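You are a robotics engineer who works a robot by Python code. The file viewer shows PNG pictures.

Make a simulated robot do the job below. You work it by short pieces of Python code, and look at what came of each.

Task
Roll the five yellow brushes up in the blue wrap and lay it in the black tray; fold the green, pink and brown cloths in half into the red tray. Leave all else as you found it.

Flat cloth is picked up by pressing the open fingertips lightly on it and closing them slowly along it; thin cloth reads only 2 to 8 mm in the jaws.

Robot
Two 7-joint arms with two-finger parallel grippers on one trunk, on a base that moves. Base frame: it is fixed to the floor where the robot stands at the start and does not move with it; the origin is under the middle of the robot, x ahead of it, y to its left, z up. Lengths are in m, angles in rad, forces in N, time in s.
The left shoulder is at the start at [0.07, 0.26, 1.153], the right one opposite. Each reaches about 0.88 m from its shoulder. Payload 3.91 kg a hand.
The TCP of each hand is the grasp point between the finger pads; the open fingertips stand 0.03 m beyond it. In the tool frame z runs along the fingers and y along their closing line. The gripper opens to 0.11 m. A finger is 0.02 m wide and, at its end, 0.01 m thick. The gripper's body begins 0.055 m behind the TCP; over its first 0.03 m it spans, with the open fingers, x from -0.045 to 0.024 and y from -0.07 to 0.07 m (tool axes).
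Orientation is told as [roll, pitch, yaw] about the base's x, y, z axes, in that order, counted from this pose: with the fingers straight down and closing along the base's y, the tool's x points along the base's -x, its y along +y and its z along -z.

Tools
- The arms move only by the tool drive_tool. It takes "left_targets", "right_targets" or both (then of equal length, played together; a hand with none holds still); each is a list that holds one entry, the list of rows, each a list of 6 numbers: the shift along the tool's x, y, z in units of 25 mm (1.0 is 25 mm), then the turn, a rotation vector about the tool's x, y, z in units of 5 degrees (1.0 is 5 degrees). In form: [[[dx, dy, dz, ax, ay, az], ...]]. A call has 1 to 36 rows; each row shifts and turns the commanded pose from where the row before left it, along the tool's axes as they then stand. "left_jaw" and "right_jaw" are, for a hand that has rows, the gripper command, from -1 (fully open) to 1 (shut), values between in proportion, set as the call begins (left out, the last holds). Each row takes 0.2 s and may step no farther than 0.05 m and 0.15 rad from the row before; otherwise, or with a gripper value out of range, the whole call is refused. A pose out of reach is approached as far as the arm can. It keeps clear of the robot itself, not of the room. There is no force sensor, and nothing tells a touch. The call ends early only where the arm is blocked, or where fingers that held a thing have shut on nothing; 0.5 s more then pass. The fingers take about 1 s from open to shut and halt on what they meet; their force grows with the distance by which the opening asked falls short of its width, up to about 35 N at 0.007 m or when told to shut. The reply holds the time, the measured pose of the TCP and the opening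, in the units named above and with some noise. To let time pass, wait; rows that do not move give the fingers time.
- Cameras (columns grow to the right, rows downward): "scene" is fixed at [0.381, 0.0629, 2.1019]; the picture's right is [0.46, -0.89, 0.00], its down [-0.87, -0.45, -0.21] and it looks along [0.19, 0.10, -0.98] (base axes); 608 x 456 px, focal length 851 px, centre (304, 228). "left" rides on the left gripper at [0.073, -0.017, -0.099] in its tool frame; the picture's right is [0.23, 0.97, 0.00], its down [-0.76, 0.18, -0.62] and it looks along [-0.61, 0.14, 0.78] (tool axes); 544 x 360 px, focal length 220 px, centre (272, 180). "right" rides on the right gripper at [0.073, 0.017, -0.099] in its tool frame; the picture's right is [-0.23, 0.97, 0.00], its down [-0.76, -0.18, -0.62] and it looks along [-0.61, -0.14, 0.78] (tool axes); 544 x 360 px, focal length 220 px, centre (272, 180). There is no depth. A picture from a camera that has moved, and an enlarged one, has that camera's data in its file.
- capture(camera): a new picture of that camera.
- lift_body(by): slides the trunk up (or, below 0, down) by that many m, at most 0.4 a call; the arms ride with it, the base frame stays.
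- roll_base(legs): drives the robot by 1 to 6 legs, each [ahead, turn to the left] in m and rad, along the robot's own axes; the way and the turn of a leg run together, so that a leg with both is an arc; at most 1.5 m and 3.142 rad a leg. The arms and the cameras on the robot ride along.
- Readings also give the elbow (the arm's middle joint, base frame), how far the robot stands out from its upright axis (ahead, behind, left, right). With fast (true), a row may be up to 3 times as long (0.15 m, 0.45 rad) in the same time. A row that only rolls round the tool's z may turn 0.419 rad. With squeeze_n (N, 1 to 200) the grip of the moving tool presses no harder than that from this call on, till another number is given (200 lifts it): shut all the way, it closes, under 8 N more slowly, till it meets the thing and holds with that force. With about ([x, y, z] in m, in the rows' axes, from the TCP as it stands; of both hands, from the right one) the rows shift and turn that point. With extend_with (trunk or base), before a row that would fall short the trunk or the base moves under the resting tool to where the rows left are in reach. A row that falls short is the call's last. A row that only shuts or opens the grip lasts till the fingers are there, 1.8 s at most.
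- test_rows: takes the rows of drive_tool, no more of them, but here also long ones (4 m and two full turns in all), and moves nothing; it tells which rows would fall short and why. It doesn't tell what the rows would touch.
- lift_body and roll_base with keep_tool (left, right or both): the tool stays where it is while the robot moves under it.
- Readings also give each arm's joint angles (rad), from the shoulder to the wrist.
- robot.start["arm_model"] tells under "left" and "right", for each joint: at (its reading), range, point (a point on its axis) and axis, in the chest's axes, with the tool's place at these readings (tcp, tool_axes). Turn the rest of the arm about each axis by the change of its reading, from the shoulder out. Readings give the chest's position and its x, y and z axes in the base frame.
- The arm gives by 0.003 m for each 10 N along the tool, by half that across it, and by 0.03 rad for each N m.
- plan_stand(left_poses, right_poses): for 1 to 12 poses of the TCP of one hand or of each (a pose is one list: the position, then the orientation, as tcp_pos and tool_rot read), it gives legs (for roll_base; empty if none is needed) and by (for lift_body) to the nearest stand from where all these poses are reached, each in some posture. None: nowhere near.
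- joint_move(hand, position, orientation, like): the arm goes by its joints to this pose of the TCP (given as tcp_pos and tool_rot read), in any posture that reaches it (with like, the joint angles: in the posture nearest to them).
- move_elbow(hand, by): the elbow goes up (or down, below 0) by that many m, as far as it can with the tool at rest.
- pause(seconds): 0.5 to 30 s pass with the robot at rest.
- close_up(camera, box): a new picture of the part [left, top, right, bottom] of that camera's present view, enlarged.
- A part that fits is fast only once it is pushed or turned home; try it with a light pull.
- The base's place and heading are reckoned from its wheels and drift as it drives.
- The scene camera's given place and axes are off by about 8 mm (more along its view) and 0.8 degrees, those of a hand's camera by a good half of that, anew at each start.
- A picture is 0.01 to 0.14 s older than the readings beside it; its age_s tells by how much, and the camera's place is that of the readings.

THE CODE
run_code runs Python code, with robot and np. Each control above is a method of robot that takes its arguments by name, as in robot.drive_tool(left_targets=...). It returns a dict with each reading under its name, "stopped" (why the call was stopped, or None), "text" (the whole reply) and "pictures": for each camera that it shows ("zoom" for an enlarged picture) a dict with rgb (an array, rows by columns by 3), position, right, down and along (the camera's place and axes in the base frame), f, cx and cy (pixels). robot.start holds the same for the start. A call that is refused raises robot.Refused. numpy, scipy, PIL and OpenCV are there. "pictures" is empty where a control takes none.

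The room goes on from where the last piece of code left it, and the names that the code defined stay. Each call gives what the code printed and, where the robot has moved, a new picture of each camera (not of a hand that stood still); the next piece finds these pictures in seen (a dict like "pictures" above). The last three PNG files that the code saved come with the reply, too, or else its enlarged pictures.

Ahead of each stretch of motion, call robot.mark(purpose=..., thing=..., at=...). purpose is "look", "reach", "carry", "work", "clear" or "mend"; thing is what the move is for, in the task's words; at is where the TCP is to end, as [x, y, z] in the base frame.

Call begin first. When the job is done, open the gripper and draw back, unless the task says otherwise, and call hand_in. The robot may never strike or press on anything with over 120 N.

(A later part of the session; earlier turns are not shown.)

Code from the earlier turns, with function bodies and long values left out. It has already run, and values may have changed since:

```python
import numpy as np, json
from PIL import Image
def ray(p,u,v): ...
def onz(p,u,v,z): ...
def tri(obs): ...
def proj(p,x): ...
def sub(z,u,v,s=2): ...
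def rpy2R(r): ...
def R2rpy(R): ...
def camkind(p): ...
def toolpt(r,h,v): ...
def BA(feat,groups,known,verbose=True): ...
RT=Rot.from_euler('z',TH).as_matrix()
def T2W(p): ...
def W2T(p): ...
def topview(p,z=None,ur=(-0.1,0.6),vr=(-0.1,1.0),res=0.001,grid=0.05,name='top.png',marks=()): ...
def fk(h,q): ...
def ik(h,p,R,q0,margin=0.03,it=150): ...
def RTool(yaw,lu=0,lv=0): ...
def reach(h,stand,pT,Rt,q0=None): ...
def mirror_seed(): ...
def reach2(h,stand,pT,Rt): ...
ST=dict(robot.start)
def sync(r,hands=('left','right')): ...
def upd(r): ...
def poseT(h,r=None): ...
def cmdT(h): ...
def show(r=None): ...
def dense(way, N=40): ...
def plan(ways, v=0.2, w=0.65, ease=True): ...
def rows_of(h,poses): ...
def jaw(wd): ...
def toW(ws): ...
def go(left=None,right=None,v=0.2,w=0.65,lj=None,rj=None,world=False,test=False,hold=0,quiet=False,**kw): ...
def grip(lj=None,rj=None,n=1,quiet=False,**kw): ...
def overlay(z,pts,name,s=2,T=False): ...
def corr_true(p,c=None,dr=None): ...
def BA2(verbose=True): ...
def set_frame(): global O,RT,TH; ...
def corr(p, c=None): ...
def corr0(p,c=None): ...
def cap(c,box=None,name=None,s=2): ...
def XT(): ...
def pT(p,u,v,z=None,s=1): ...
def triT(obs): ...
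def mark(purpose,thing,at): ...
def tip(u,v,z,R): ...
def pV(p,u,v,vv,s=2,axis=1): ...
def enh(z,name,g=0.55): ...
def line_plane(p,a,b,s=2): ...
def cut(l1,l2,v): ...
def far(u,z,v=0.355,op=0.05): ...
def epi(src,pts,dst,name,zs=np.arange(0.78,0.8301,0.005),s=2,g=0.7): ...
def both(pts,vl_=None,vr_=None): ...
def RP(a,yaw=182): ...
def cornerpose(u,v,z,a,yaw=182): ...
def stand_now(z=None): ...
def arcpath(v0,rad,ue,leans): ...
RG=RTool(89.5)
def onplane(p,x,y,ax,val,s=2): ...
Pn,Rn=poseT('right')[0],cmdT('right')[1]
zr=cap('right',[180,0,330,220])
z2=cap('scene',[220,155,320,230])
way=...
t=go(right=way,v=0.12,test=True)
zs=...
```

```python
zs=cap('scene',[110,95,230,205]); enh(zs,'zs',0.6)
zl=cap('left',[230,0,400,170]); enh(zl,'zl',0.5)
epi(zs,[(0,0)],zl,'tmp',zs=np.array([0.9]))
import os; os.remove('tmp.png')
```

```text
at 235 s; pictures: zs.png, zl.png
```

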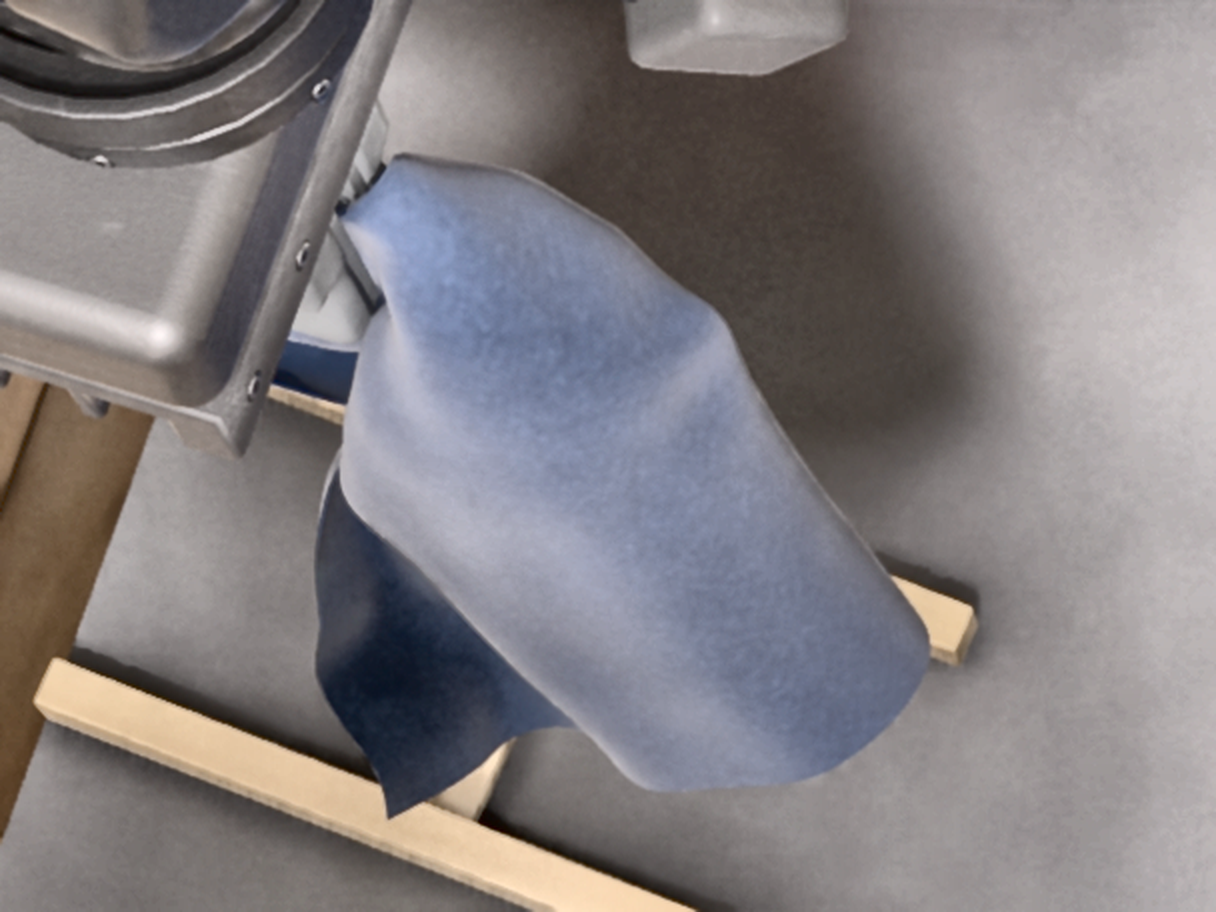

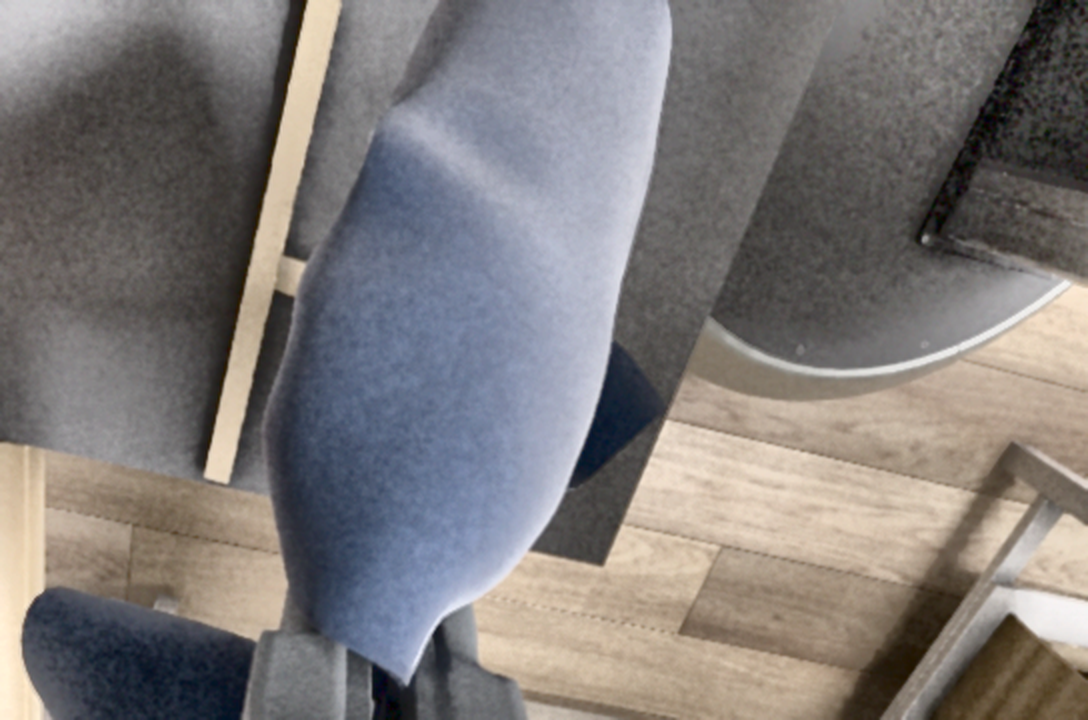

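```python
cA,e=triT([(zs,390/2,817/2),(zl,665/2,410/2)]); print(cA.round(4),e)
print(triT([(zs,722/2,318/2),(zl,392/2,118/2)]))
st=stand_now()
def Rdir(zdir,xhint):
    z=np.array(zdir,float);z/=np.linalg.norm(z);x=np.array(xhint,float);x-=z*(x@z);x/=np.linalg.norm(x);return np.stack([x,np.cross(z,x),z],1)
print(RTool(-90,0,45).round(2)); print(Rdir([0,1,-1],[0,0,1]).round(2))
for P in ([0.09,0.45,0.93],[0.12,0.42,0.93],[0.15,0.42,1.15]):
  for zd in ([0,1,-0.3],[0,1,-1],[0.4,1,-0.3],[1,1,-0.5]):
    for xh in ([0,0,1],[0,0,-1],[1,0,0]):
        q,e,el=reach2('right',st,P,Rdir(zd,xh)); print(P,zd,xh,e,q.round(2),el.round(2))
```

```text
[0.0629 0.5698 0.9383] [0.0004 0.0004]
(array([0.1413, 0.5248, 1.0197]), array([0., 0.]))
[[-0.    1.    0.  ]
 [ 0.71  0.    0.71]
 [ 0.71  0.   -0.71]]
[[ 0.    1.    0.  ]
 [ 0.71 -0.    0.71]
 [ 0.71  0.   -0.71]]
[0.09, 0.45, 0.93] [0, 1, -0.3] [0, 0, 1] 0.0 [ 1.21  0.69 -1.67  2.2  -0.19 -0.06 -1.99] [ 0.06 -0.04  1.04]
[0.09, 0.45, 0.93] [0, 1, -0.3] [0, 0, -1] 0.0 [ 0.99  0.68 -1.34  2.2  -0.44 -0.06  1.12] [ 0.04 -0.03  0.99]
[0.09, 0.45, 0.93] [0, 1, -0.3] [1, 0, 0] 0.0 [ 1.22  0.69 -1.69  2.2  -0.17 -0.06 -0.42] [ 0.06 -0.04  1.04]
[0.09, 0.45, 0.93] [0, 1, -1] [0, 0, 1] 0.0 [ 1.58  0.49 -1.74  2.24 -0.65 -0.19 -1.51] [0.12 0.03 1.15]
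[0.09, 0.45, 0.93] [0, 1, -1] [0, 0, -1] 0.0 [ 1.39  0.49 -1.46  2.24 -0.9  -0.2   1.62] [0.11 0.03 1.09]
[0.09, 0.45, 0.93] [0, 1, -1] [1, 0, 0] 0.0 [ 1.36  0.49 -1.41  2.24 -0.94 -0.2   0.04] [0.11 0.03 1.08]
[0.09, 0.45, 0.93] [0.4, 1, -0.3] [0, 0, 1] 0.0 [ 0.9   0.67 -1.45  2.37 -0.12 -0.59 -2.09] [ 0.02 -0.03  0.96]
[0.09, 0.45, 0.93] [0.4, 1, -0.3] [0, 0, -1] 0.0 [ 0.93  0.67 -1.5   2.37 -0.09 -0.59  1.05] [ 0.02 -0.03  0.97]
[0.09, 0.45, 0.93] [0.4, 1, -0.3] [1, 0, 0] 0.0 [ 0.81  0.66 -1.33  2.37 -0.23 -0.59 -0.62] [ 0.01 -0.03  0.94]
[0.09, 0.45, 0.93] [1, 1, -0.5] [0, 0, 1] 0.0 [ 0.25  0.28 -0.8   2.48 -0.36 -1.18 -2.46] [-0.12  0.1   0.8 ]
[0.09, 0.45, 0.93] [1, 1, -0.5] [0, 0, -1] 0.0 [ 0.27  0.31 -0.87  2.48 -0.22 -1.18  0.61] [-0.11  0.09  0.81]
[0.09, 0.45, 0.93] [1, 1, -0.5] [1, 0, 0] 0.0 [ 0.25  0.28 -0.8   2.48 -0.36 -1.18 -1.21] [-0.12  0.1   0.8 ]
[0.12, 0.42, 0.93] [0, 1, -0.3] [0, 0, 1] 0.0 [ 1.25  0.75 -1.69  2.12 -0.18  0.09 -1.99] [ 0.05 -0.06  1.06]
[0.12, 0.42, 0.93] [0, 1, -0.3] [0, 0, -1] 0.0 [ 1.    0.74 -1.31  2.12 -0.46  0.08  1.11] [ 0.03 -0.05  1.  ]
[0.12, 0.42, 0.93] [0, 1, -0.3] [1, 0, 0] 0.0 [ 1.27  0.75 -1.72  2.13 -0.16  0.09 -0.42] [ 0.05 -0.05  1.06]
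[0.12, 0.42, 0.93] [0, 1, -1] [0, 0, 1] 0.0 [ 1.6   0.58 -1.76  2.18 -0.63 -0.07 -1.61] [0.1  0.   1.16]
[0.12, 0.42, 0.93] [0, 1, -1] [0, 0, -1] 0.0 [ 1.38  0.58 -1.44  2.17 -0.9  -0.09  1.5 ] [ 0.1 -0.   1.1]
[0.12, 0.42, 0.93] [0, 1, -1] [1, 0, 0] 0.0 [ 1.62  0.57 -1.79  2.18 -0.6  -0.07 -0.04] [0.1  0.   1.16]
[0.12, 0.42, 0.93] [0.4, 1, -0.3] [0, 0, 1] 0.0 [ 0.97  0.76 -1.47  2.32 -0.12 -0.44 -2.04] [ 0.01 -0.06  0.99]
[0.12, 0.42, 0.93] [0.4, 1, -0.3] [0, 0, -1] 0.0 [ 1.01  0.77 -1.54  2.32 -0.08 -0.44  1.1 ] [ 0.02 -0.06  1.  ]
[0.12, 0.42, 0.93] [0.4, 1, -0.3] [1, 0, 0] 0.0 [ 0.86  0.75 -1.3   2.32 -0.25 -0.44 -0.58] [-0.   -0.05  0.96]
[0.12, 0.42, 0.93] [1, 1, -0.5] [0, 0, 1] 0.0 [ 0.36  0.37 -0.66  2.46 -0.75 -1.06 -2.03] [-0.08  0.06  0.83]
[0.12, 0.42, 0.93] [1, 1, -0.5] [0, 0, -1] 0.0 [ 0.6   0.56 -1.17  2.45 -0.04 -1.08  0.85] [-0.03  0.    0.88]
[0.12, 0.42, 0.93] [1, 1, -0.5] [1, 0, 0] 0.0 [ 0.51  0.52 -1.    2.46 -0.26 -1.08 -0.95] [-0.05  0.02  0.86]
[0.15, 0.42, 1.15] [0, 1, -0.3] [0, 0, 1] 0.0 [ 1.69  0.76 -1.45  2.14 -0.38  0.23 -1.45] [ 0.06 -0.06  1.19]
[0.15, 0.42, 1.15] [0, 1, -0.3] [0, 0, -1] 0.0 [ 1.43  0.69 -1.05  2.14 -0.7   0.21  1.65] [ 0.08 -0.04  1.13]
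[0.15, 0.42, 1.15] [0, 1, -0.3] [1, 0, 0] 0.0 [ 1.38  0.67 -0.96  2.13 -0.77  0.21  0.07] [ 0.08 -0.03  1.11]
[0.15, 0.42, 1.15] [0, 1, -1] [0, 0, 1] 0.0 [ 2.01  0.57 -1.53  2.03 -0.8   0.4  -1.32] [0.07 0.   1.3 ]
[0.15, 0.42, 1.15] [0, 1, -1] [0, 0, -1] 0.0 [ 1.79  0.53 -1.19  2.01 -1.11  0.35  1.76] [0.1  0.02 1.24]
[0.15, 0.42, 1.15] [0, 1, -1] [1, 0, 0] 0.0 [ 1.76  0.51 -1.13  2.   -1.16  0.34  0.19] [0.1  0.02 1.23]
[0.15, 0.42, 1.15] [0.4, 1, -0.3] [0, 0, 1] 0.0 [ 1.62  0.73 -1.28  2.37 -0.59 -0.32 -1.2 ] [ 0.07 -0.05  1.18]
[0.15, 0.42, 1.15] [0.4, 1, -0.3] [0, 0, -1] 0.0 [ 1.67  0.74 -1.36  2.37 -0.53 -0.33  1.94] [ 0.07 -0.05  1.19]
[0.15, 0.42, 1.15] [0.4, 1, -0.3] [1, 0, 0] 0.0 [ 1.71  0.75 -1.42  2.37 -0.49 -0.33  0.26] [ 0.06 -0.05  1.2 ]
[0.15, 0.42, 1.15] [1, 1, -0.5] [0, 0, 1] 0.004 [ 2.56  0.29 -2.41  2.48  0.   -0.8  -0.61] [-0.01  0.09  1.45]
[0.15, 0.42, 1.15] [1, 1, -0.5] [0, 0, -1] 0.004 [ 2.56  0.29 -2.41  2.48  0.   -0.8   2.53] [-0.01  0.09  1.45]
[0.15, 0.42, 1.15] [1, 1, -0.5] [1, 0, 0] 0.004 [ 2.56  0.29 -2.41  2.48  0.   -0.8   0.63] [-0.01  0.09  1.45]
at 235 s; pictures: none, as the robot has not moved
```

```python
def rayT(p,x,y,s=2):
    a=pT(p,x,y,0.7,s);b=pT(p,x,y,0.6,s);c=W2T(corr(p)['position']);q=corr(p)
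    d=q['along']+q['right']*(x/s-q['cx'])/q['f']+q['down']*(y/s-q['cy'])/q['f'];d=RT.T@d;return c,d/np.linalg.norm(d)
def edgedir(p1,a1,b1,p2,a2,b2):
    n1=np.cross(rayT(p1,*a1)[1],rayT(p1,*b1)[1]);n2=np.cross(rayT(p2,*a2)[1],rayT(p2,*b2)[1]);d=np.cross(n1,n2);d/=np.linalg.norm(d)
    if d@(rayT(p1,*b1)[1]-rayT(p1,*a1)[1]*(rayT(p1,*b1)[1]@rayT(p1,*a1)[1]))<0: d=-d
    return d,np.linalg.norm(np.cross(n1,n2))/np.linalg.norm(n1)/np.linalg.norm(n2)
d1=edgedir(zs,(390,817),(325,690),zl,(665,410),(575,487)); d2=edgedir(zs,(390,817),(500,748),zl,(665,410),(612,342))
print(d1,d2,d1[0]@d2[0],np.cross(d1[0],d2[0]))
```

```text
(array([0.6394, 0.6022, 0.478 ]), np.float64(0.42491829462965175)) (array([ 0.7819, -0.5034, -0.3677]), np.float64(0.31950650571258105)) 0.021002191611791524 [ 0.0192  0.6089 -0.7928]
at 235 s; pictures: none, as the robot has not moved
```

```python
RA=Rdir([0,1,-0.25],[-0.45,0,0.89])
cA2=np.array([0.140,0.453,0.938])
L=[(np.array([0.13,0.58,1.06]),RTool(95)),(np.array([0.128,0.55,1.06]),RTool(140)),(np.array([0.125,0.52,1.06]),RTool(179.5))]
R_=[(np.array([0.093,0.252,0.85]),RTool(-90,0,0)),(np.array([0.115,0.29,0.92]),RTool(-80,0,42)),(cA2-0.08*RA[:,2],RA)]
t=go(left=L,right=R_,v=0.18,test=True)
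if 'every row' in t['text']:
    mark('mend','blue wrap: take a first corner',cA2)
    r=go(left=L[:1],right=R_[:1],v=0.1,quiet=True) if False else None
    r=go(left=L,right=R_,v=0.18)
    pl=cap('left'); enh(pl,'l',0.6); pr=cap('right'); enh(pr,'r',0.6); zs=cap('scene',[140,90,380,270]); enh(zs,'zs',0.7)
    print(W2T(ST['left_elbow']),W2T(ST['right_elbow']))
```

```text
14 rows: every row is in reach
t 238.7 stopped None chest z 1.1541
  left T [0.1247 0.5197 1.0597] rpy [  0.    0.  179.4] w 0.0034 err mm [-0.3 -0.3 -0.3] 0.1 deg q [ 2.22  0.22 -1.82  2.02 -1.2   0.52  0.24]
  right T [0.1386 0.3742 0.9579] rpy [ 61.4  59.6 -25.1] w 0.0228 err mm [-1.4 -1.2  0.5] 0.3 deg q [ 1.4   0.87 -1.82  2.11 -0.07  0.25 -2.43]
[0.073  0.7559 1.374 ] [ 0.0328 -0.0871  1.1   ]
at 239 s; pictures: scene, right, left, l.png, r.png, zs.png
```

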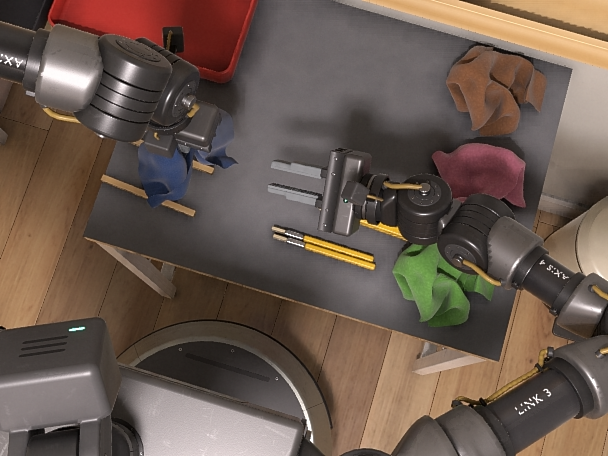

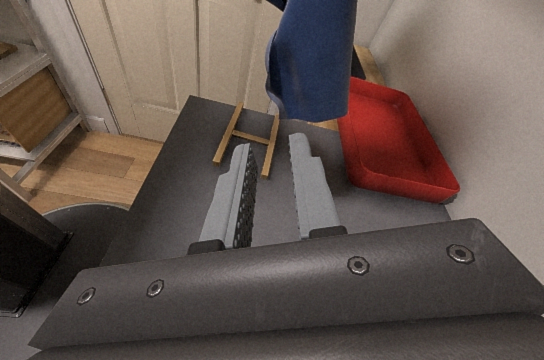

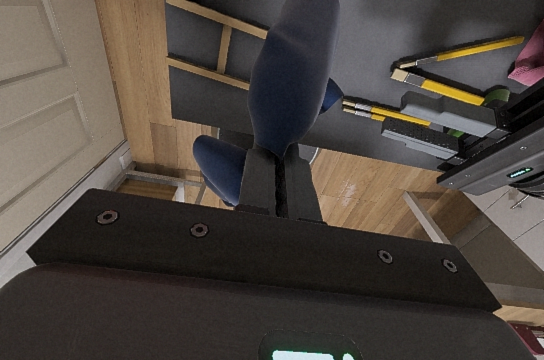

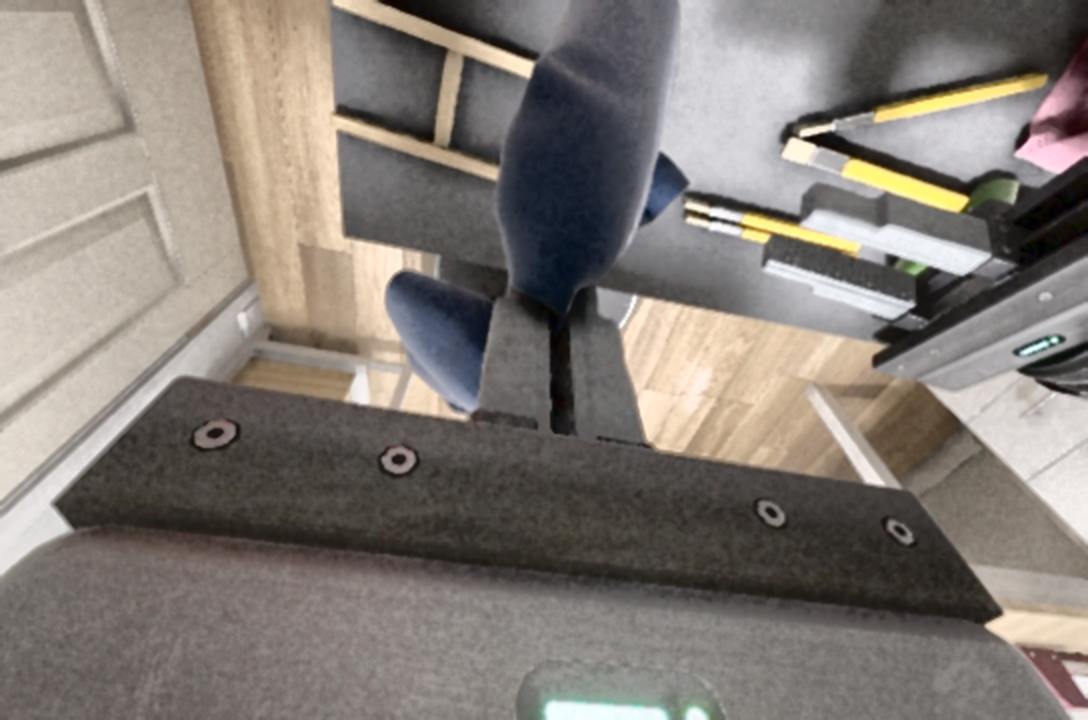

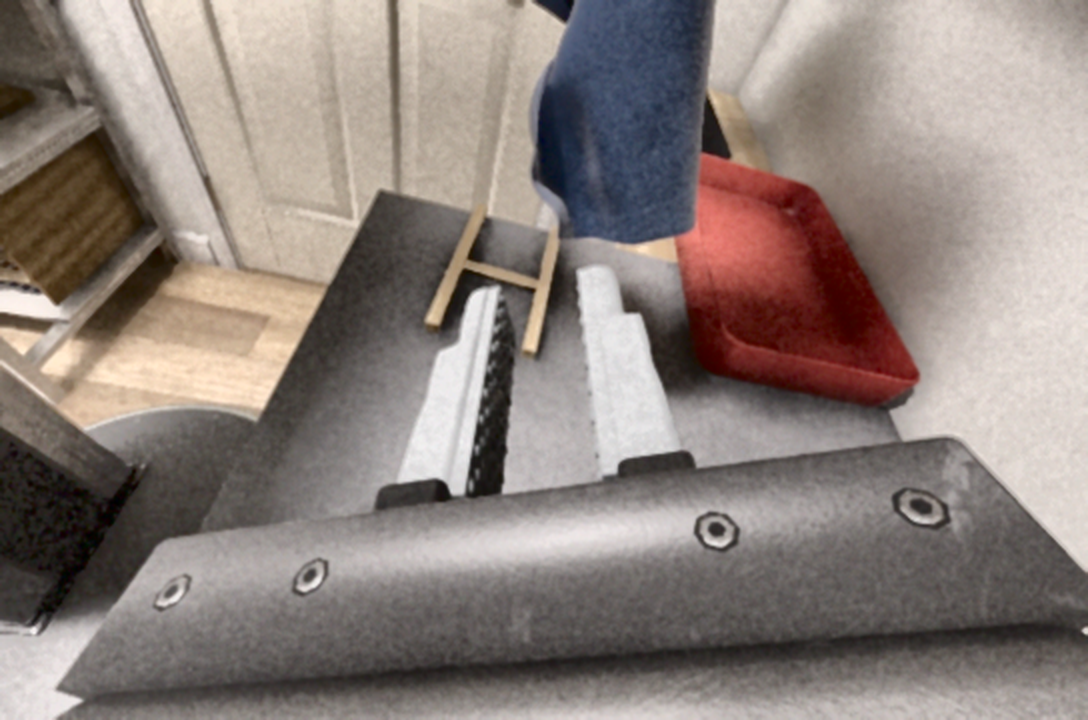

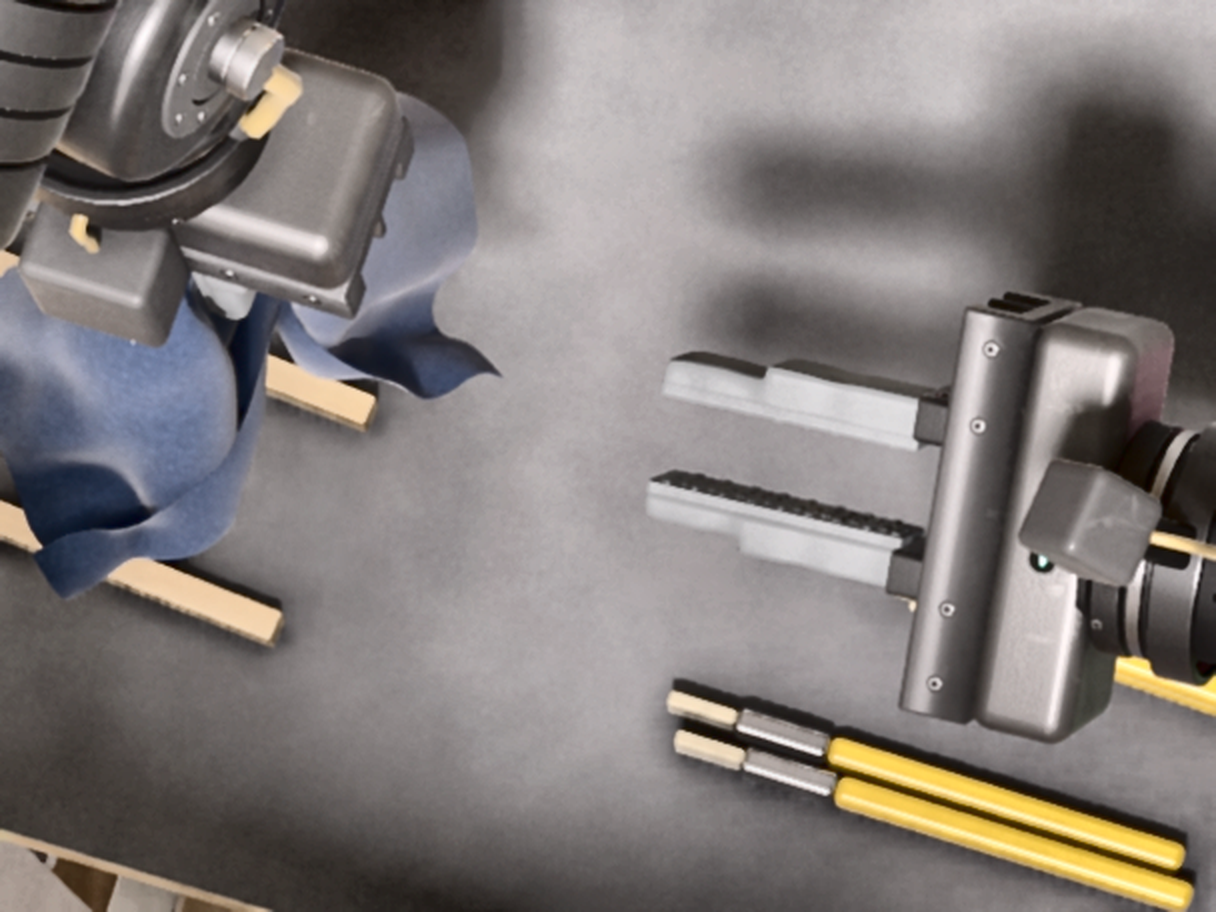

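```python
cA,e=triT([(zs,500/2,374/2),(pl,688/2,183/2),(pr,560/2,238/2)]); print(cA.round(4),e)
Pg=cA-0.006*RA[:,2]+np.array([0.001,0.001,0])
r=go(right=[(Pg,RA)],v=0.08,rj=0.036)
pr=cap('right'); enh(pr,'r0',0.6)
r=grip(rj=0,squeeze_n=15)
pl=cap('left'); pr=cap('right'); enh(pr,'r',0.6); zs=cap('scene',[140,90,380,270]); enh(zs,'zs',0.7)
```

```text
[0.144  0.455  0.9381] [0.0012 0.0005 0.0008]
t 241.0 stopped None chest z 1.1536
  left T [0.1248 0.5195 1.0597] rpy [  0.    0.  179.4] w 0.0034 err mm [-0.2 -0.5 -0.3] 0.1 deg q [ 2.22  0.22 -1.82  2.02 -1.2   0.52  0.24]
  right T [0.1437 0.4493 0.94  ] rpy [ 61.3  59.7 -25.4] w 0.0358 err mm [-1.3 -0.8  0.5] 0.4 deg q [ 1.34  0.66 -1.81  2.04 -0.04  0.12 -2.42]
t 243.2 stopped None chest z 1.1537
  left T [0.1248 0.5195 1.0596] rpy [  0.    0.  179.4] w 0.0034 err mm [-0.2 -0.5 -0.4] 0.1 deg q [ 2.22  0.22 -1.82  2.02 -1.2   0.52  0.24]
  right T [0.144  0.4493 0.9397] rpy [ 61.2  59.8 -25.4] w 0.0016 err mm [-1.  -0.9  0.2] 0.5 deg q [ 1.34  0.66 -1.81  2.04 -0.04  0.12 -2.42]
at 243 s; pictures: scene, right, r0.png, r.png, zs.png
```

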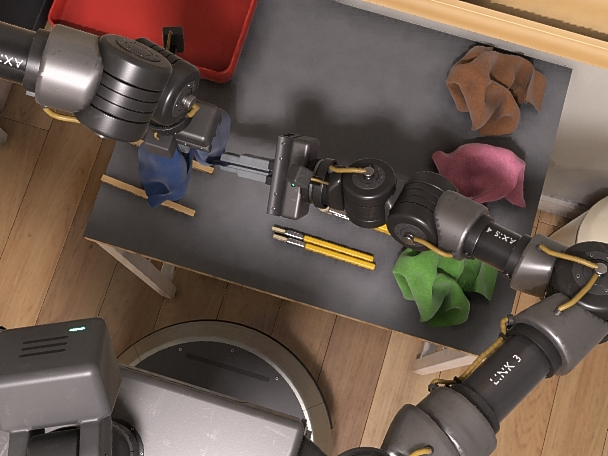

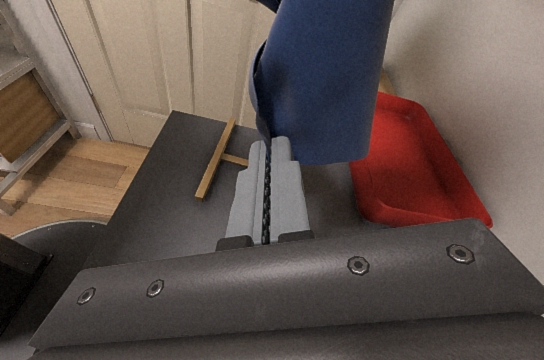

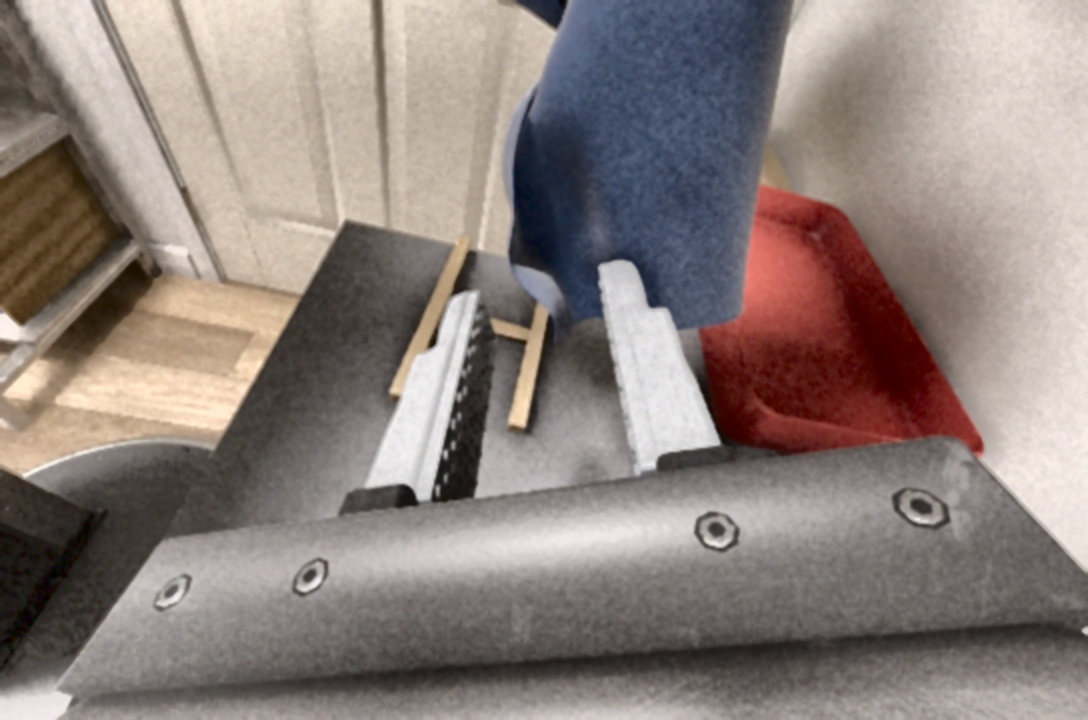

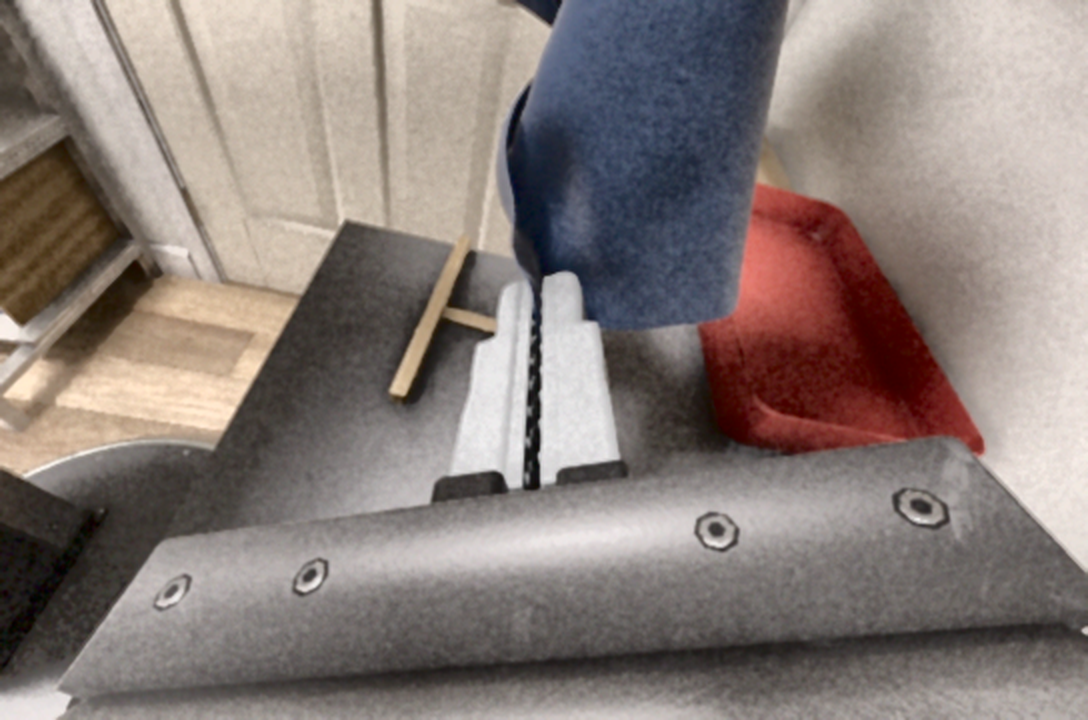

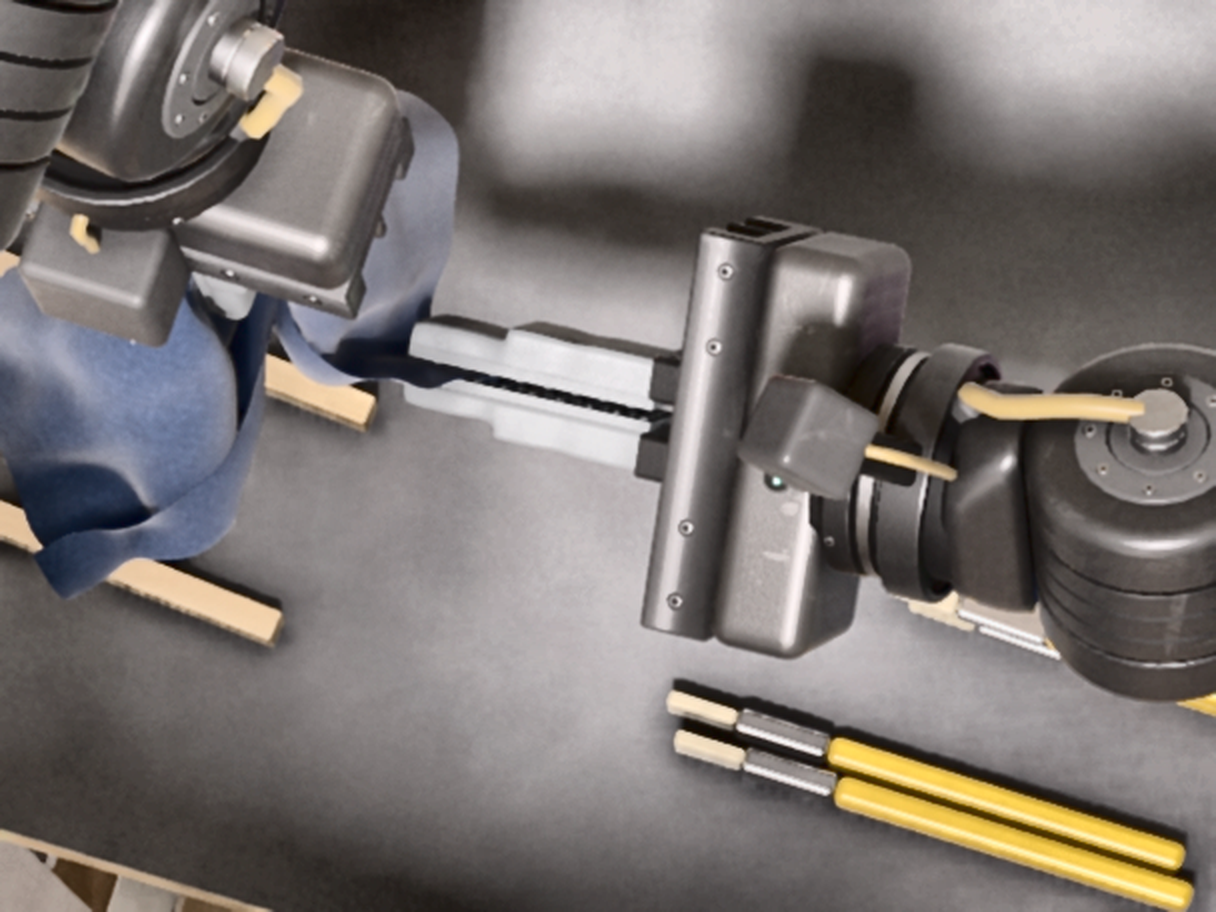

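```python
RA2=Rdir([0,1,-0.55],[-0.3,0,0.89])
RL1=Rdir([0,-0.6,-1],[1,0,0]); RL2=Rdir([0,-1,-0.6],[0.3,0,1])
L=[(np.array([0.13,0.55,1.09]),Rdir([0,-0.3,-1],[1,0,0])),(np.array([0.135,0.56,1.13]),RL1)]
R_=[(np.array([0.142,0.41,1.04]),RA),(np.array([0.14,0.41,1.185]),RA2)]
L2=[(np.array([0.135,0.60,1.15]),RL1),(np.array([0.14,0.63,1.0]),RL2)]
t=go(left=L+L2,right=R_+[R_[-1]]*2,v=0.15,test=True)
if 'every row' in t['text']:
    mark('mend','blue wrap: hang it from one corner',[0.14,0.41,1.185])
    r=go(left=L,right=R_,v=0.15)
    r=grip(lj=0.04,squeeze_n=200)
    r=go(left=L2,v=0.18)
    pl=cap('left'); enh(pl,'l',0.6); pr=cap('right'); enh(pr,'r',0.6); zs=cap('scene',[120,70,380,265]); enh(zs,'zs',0.7)
    print(W2T(ST['left_elbow']),W2T(ST['right_elbow']))
```

```text
22 rows: every row is in reach
t 245.9 stopped None chest z 1.1535
  left T [0.1351 0.5601 1.1293] rpy [  30.9   -0.1 -179.9] w 0.0034 err mm [ 0.1  0.1 -0.7] 0.2 deg q [ 2.17  0.69 -1.67  2.1  -0.96  0.55  0.15]
  right T [0.1409 0.4088 1.1856] rpy [ 32.6  55.2 -51.7] w 0.0016 err mm [ 0.9 -1.2  0.6] 0.5 deg q [ 2.01  0.73 -1.6   2.11 -0.46  0.37 -1.65]
t 246.8 stopped None chest z 1.1535
  left T [0.1353 0.5602 1.1303] rpy [  30.8   -0.1 -179.9] w 0.0404 err mm [0.3 0.2 0.3] 0.2 deg q [ 2.17  0.69 -1.67  2.1  -0.96  0.56  0.15]
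  right T [0.1403 0.4087 1.1854] rpy [ 32.7  55.2 -51.5] w 0.0016 err mm [ 0.3 -1.3  0.4] 0.4 deg q [ 2.    0.73 -1.6   2.11 -0.46  0.37 -1.65]
t 249.9 stopped None chest z 1.1528
  left T [0.1401 0.6301 0.9997] rpy [ 28.5  54.1 123.8] w 0.0404 err mm [ 0.1  0.1 -0.3] 0.2 deg q [ 1.73  1.11 -1.84  2.15 -0.48  0.46 -1.55]
  right T [0.1404 0.4083 1.1857] rpy [ 32.7  55.2 -51.5] w 0.0016 err mm [ 0.4 -1.7  0.7] 0.4 deg q [ 2.01  0.73 -1.6   2.11 -0.46  0.37 -1.65]
[-0.038   1.0281  1.1761] [ 0.0446 -0.0476  1.28  ]
at 252 s; pictures: scene, right, left, l.png, r.png, zs.png
```

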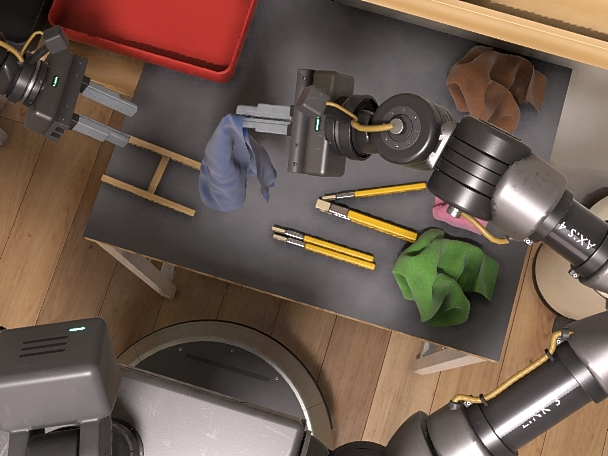

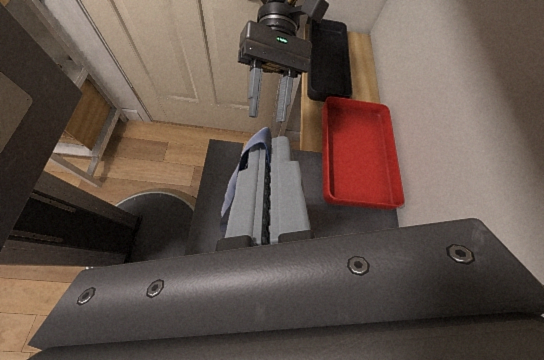

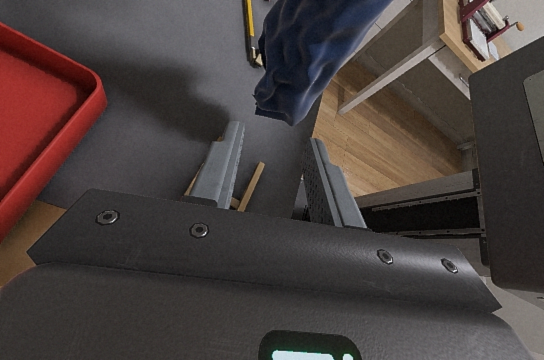

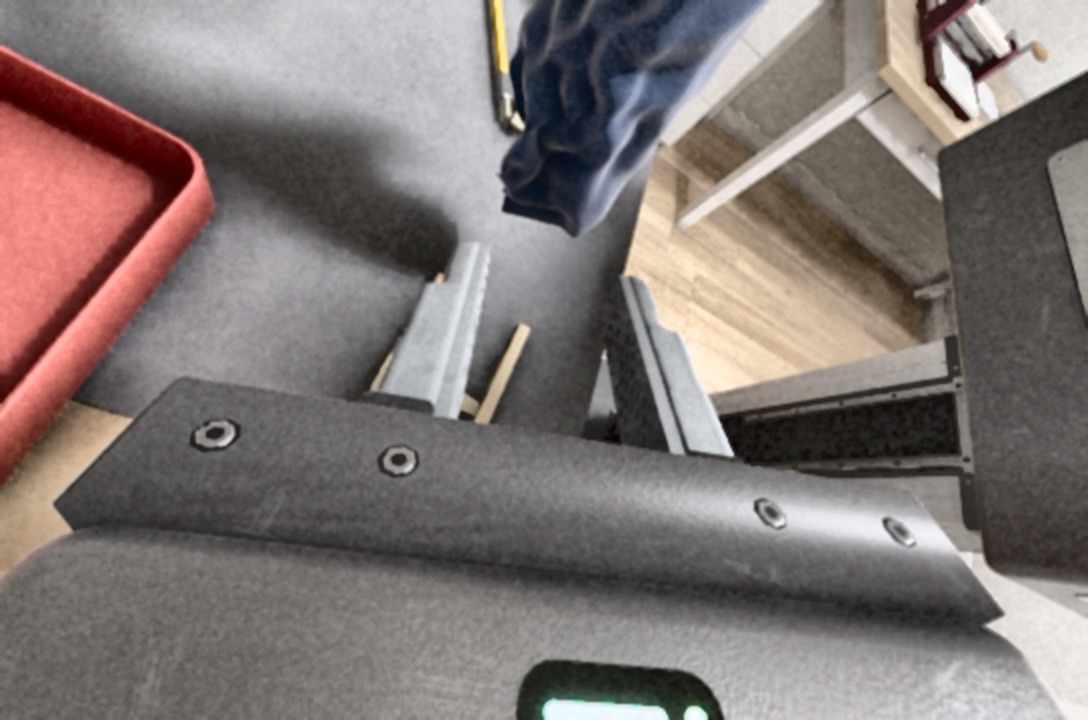

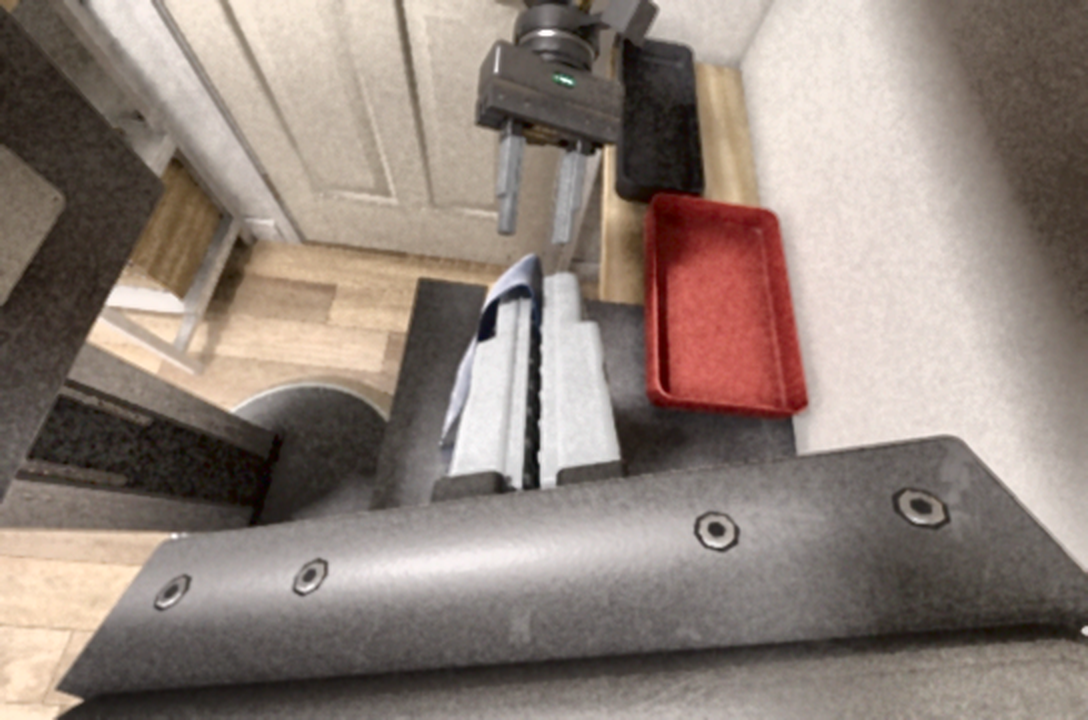

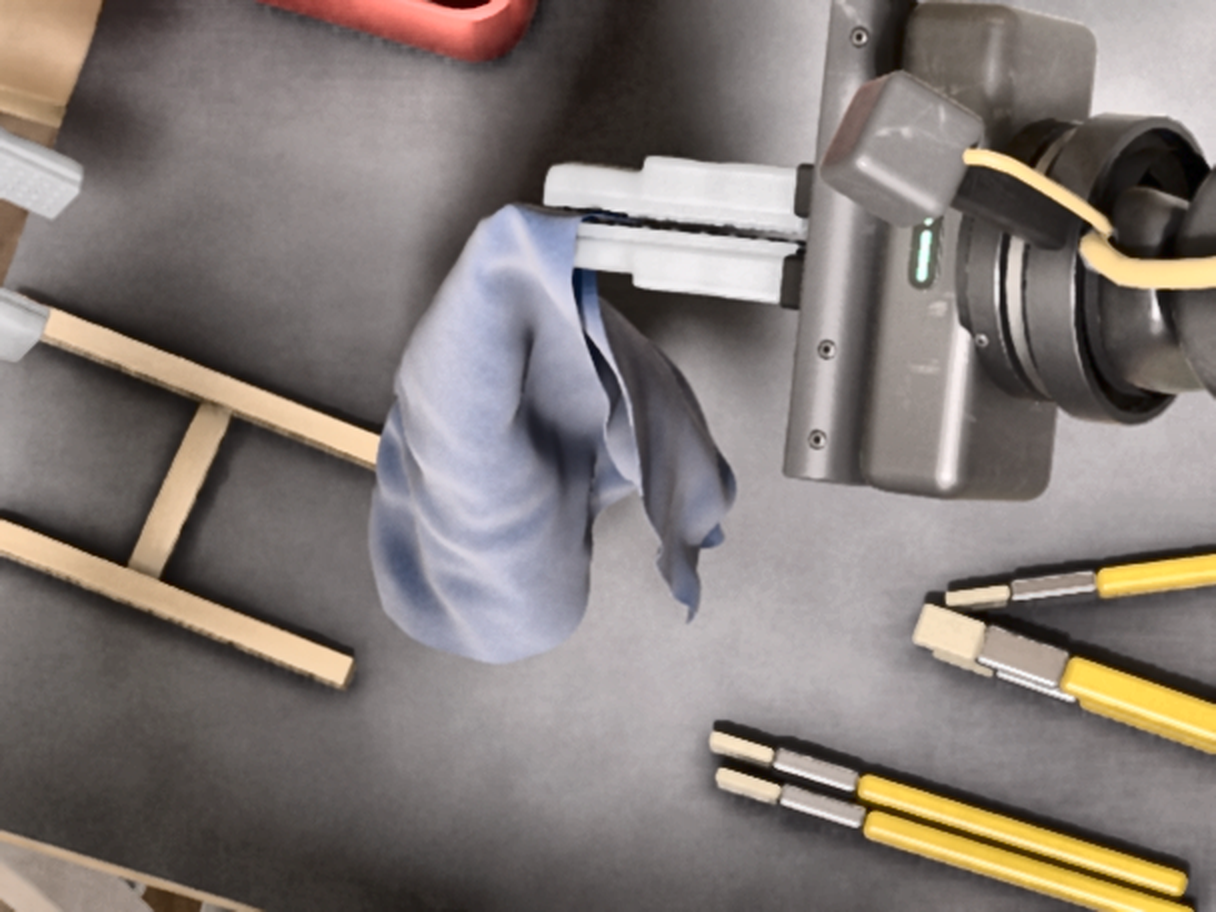

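```python
ztray=cap('right',[285,5,420,220]); enh(ztray,'ztray',0.5)
zl=cap('left',[220,0,400,130]); enh(zl,'zl',0.45)
zs=cap('scene',[190,105,290,220]); enh(zs,'zs',0.7)
```

```text
at 252 s; pictures: ztray.png, zl.png, zs.png
```

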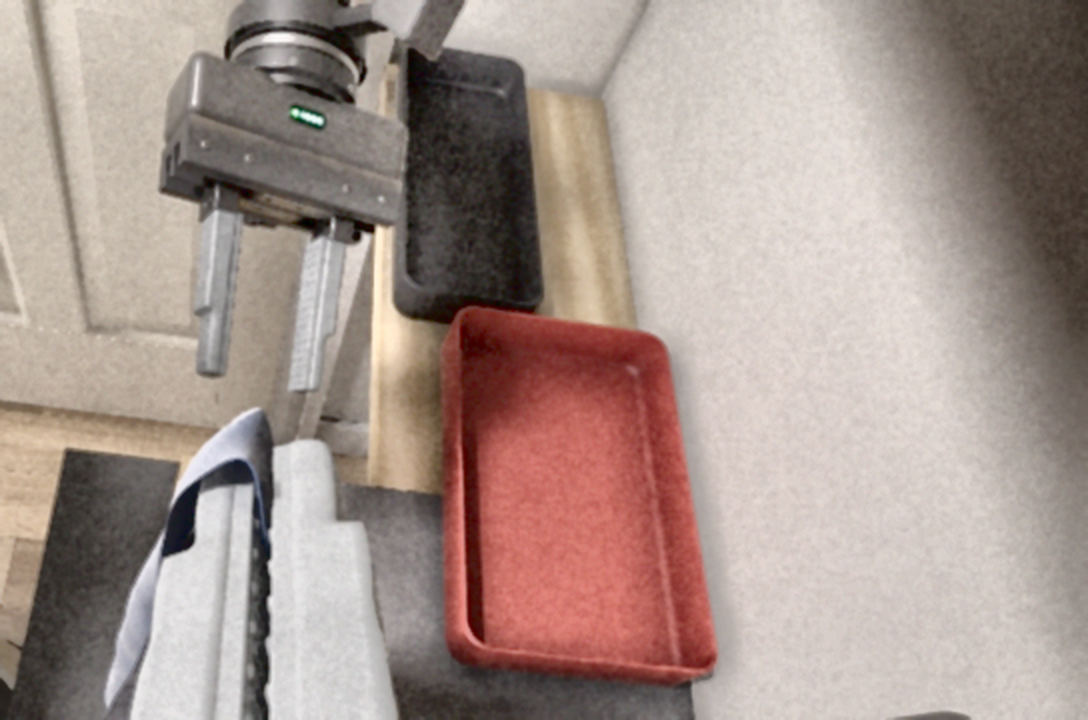

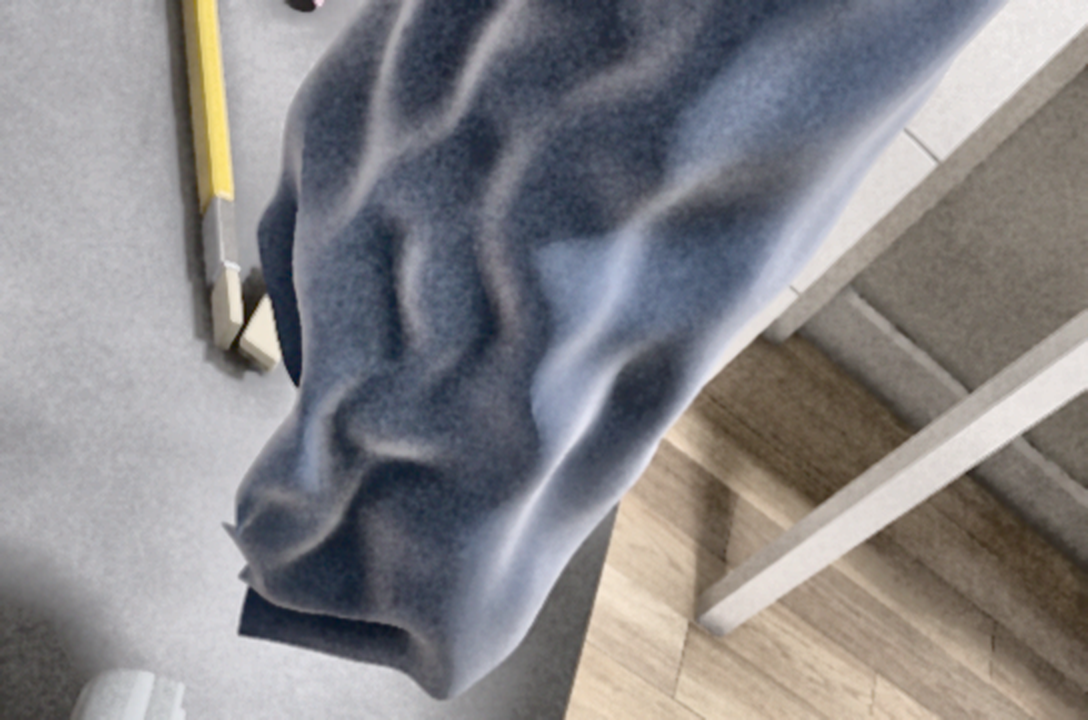

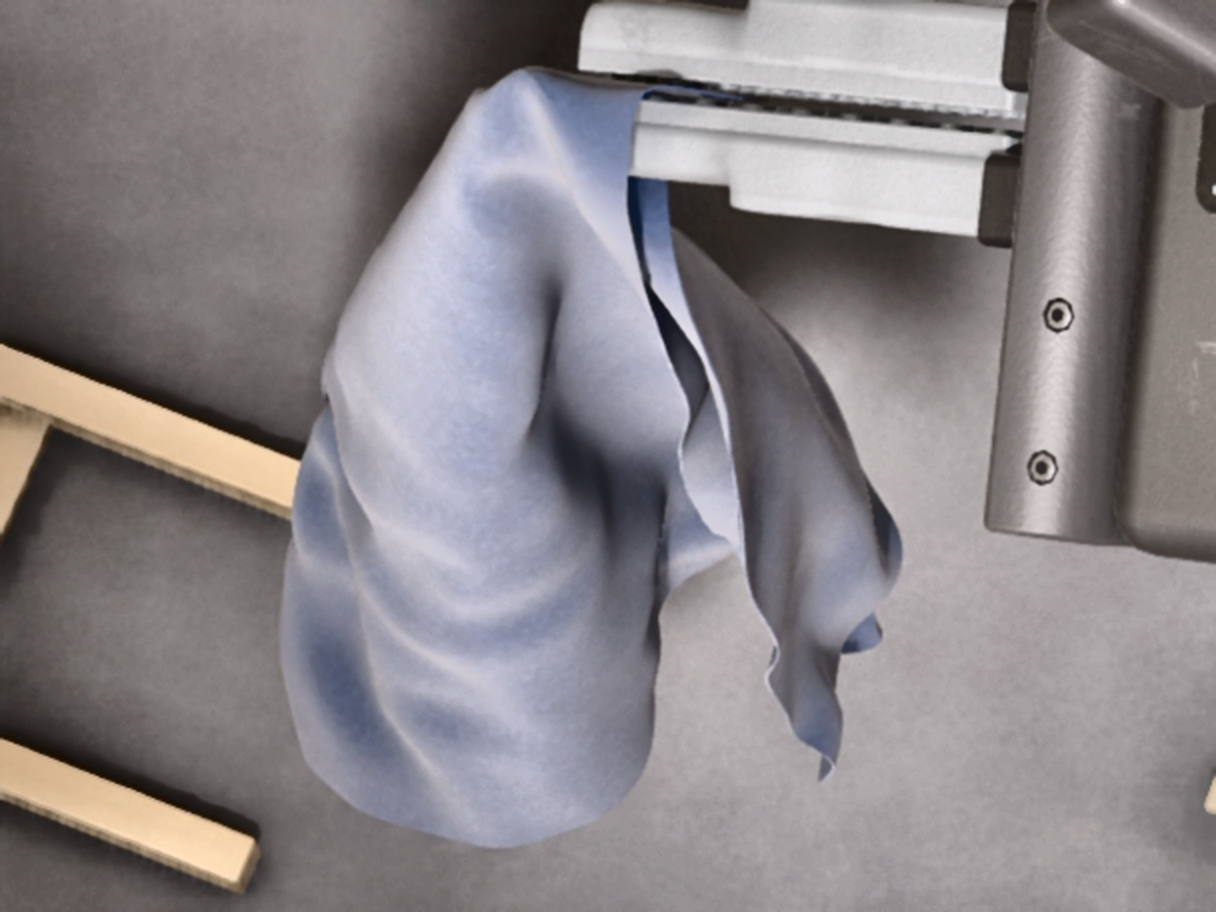

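```python
for z in (0.815,0.82,0.825):
    print(z,'red',[pT(ztray,x,y,z,2).round(3)[:2].tolist() for x,y in [(458,500),(690,480),(570,320),(590,660),(463,310),(668,340),(716,660),(470,642)]])
    print(z,'black',[pT(ztray,x,y,z,2).round(3)[:2].tolist() for x,y in [(405,250),(535,200),(475,53),(470,297)]])
a=topview(ztray,z=0.82,ur=(0.2,0.56),vr=(0.48,1.28),res=0.0007,grid=0.05,name=None)
pS=cap('scene');b=topview(pS,z=0.82,ur=(0.2,0.56),vr=(0.48,1.28),res=0.0007,grid=0.05,name=None)
Image.fromarray((255*(np.vstack([a,b])/255.)**0.6).astype(np.uint8)).save('trays.png')
for z in (0.90,0.92,0.94): print(pT(zs,822,778,z,2).round(3),pT(zs,875,640,z,2).round(3))
way=[(np.array([0.125,0.42,1.195]),Rdir([0,0.7,-1],[0.6,0.5,0.5])),(np.array([0.11,0.43,1.2]),Rdir([0,0.3,-1],[1,0,0])),(np.array([0.11,0.43,1.2]),Rdir([0,0.3,-1],[0.6,-0.8,0]))]
go(right=way,test=True)
for w_ in way: print(reach2('right',stand_now(),*w_))
```

```text
0.815 red [[0.304, 0.653], [0.498, 0.699], [0.41, 0.849], [0.399, 0.536], [0.313, 0.843], [0.499, 0.842], [0.496, 0.546], [0.311, 0.539]]
0.815 black [[0.261, 0.903], [0.386, 0.991], [0.334, 1.196], [0.319, 0.859]]
0.82 red [[0.303, 0.65], [0.495, 0.695], [0.407, 0.844], [0.396, 0.534], [0.311, 0.838], [0.495, 0.837], [0.492, 0.545], [0.309, 0.538]]
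0.82 black [[0.259, 0.897], [0.384, 0.985], [0.331, 1.187], [0.317, 0.854]]
0.825 red [[0.301, 0.647], [0.491, 0.692], [0.404, 0.839], [0.394, 0.532], [0.309, 0.833], [0.492, 0.832], [0.488, 0.543], [0.307, 0.536]]
0.825 black [[0.258, 0.891], [0.381, 0.978], [0.329, 1.179], [0.315, 0.848]]
[0.108 0.403 0.9  ] [0.136 0.401 0.9  ]
[0.104 0.401 0.92 ] [0.131 0.399 0.92 ]
[0.099 0.399 0.94 ] [0.126 0.397 0.94 ]
24 rows: every row is in reach
(array([ 2.2468,  0.4832, -1.6038,  1.9774, -0.8517,  0.5784, -0.507 ]), np.float64(0.0), array([0.0427, 0.0329, 1.3707]))
(array([ 2.1934,  0.2357, -1.3421,  1.7996, -1.4357,  0.6455,  0.2109]), np.float64(0.0), array([0.0699, 0.1223, 1.3773]))
(array([ 2.1937,  0.2357, -1.3425,  1.7995, -1.4354,  0.6456,  1.1174]), np.float64(0.0), array([0.0699, 0.1223, 1.3773]))
at 252 s; pictures: scene, trays.png
```

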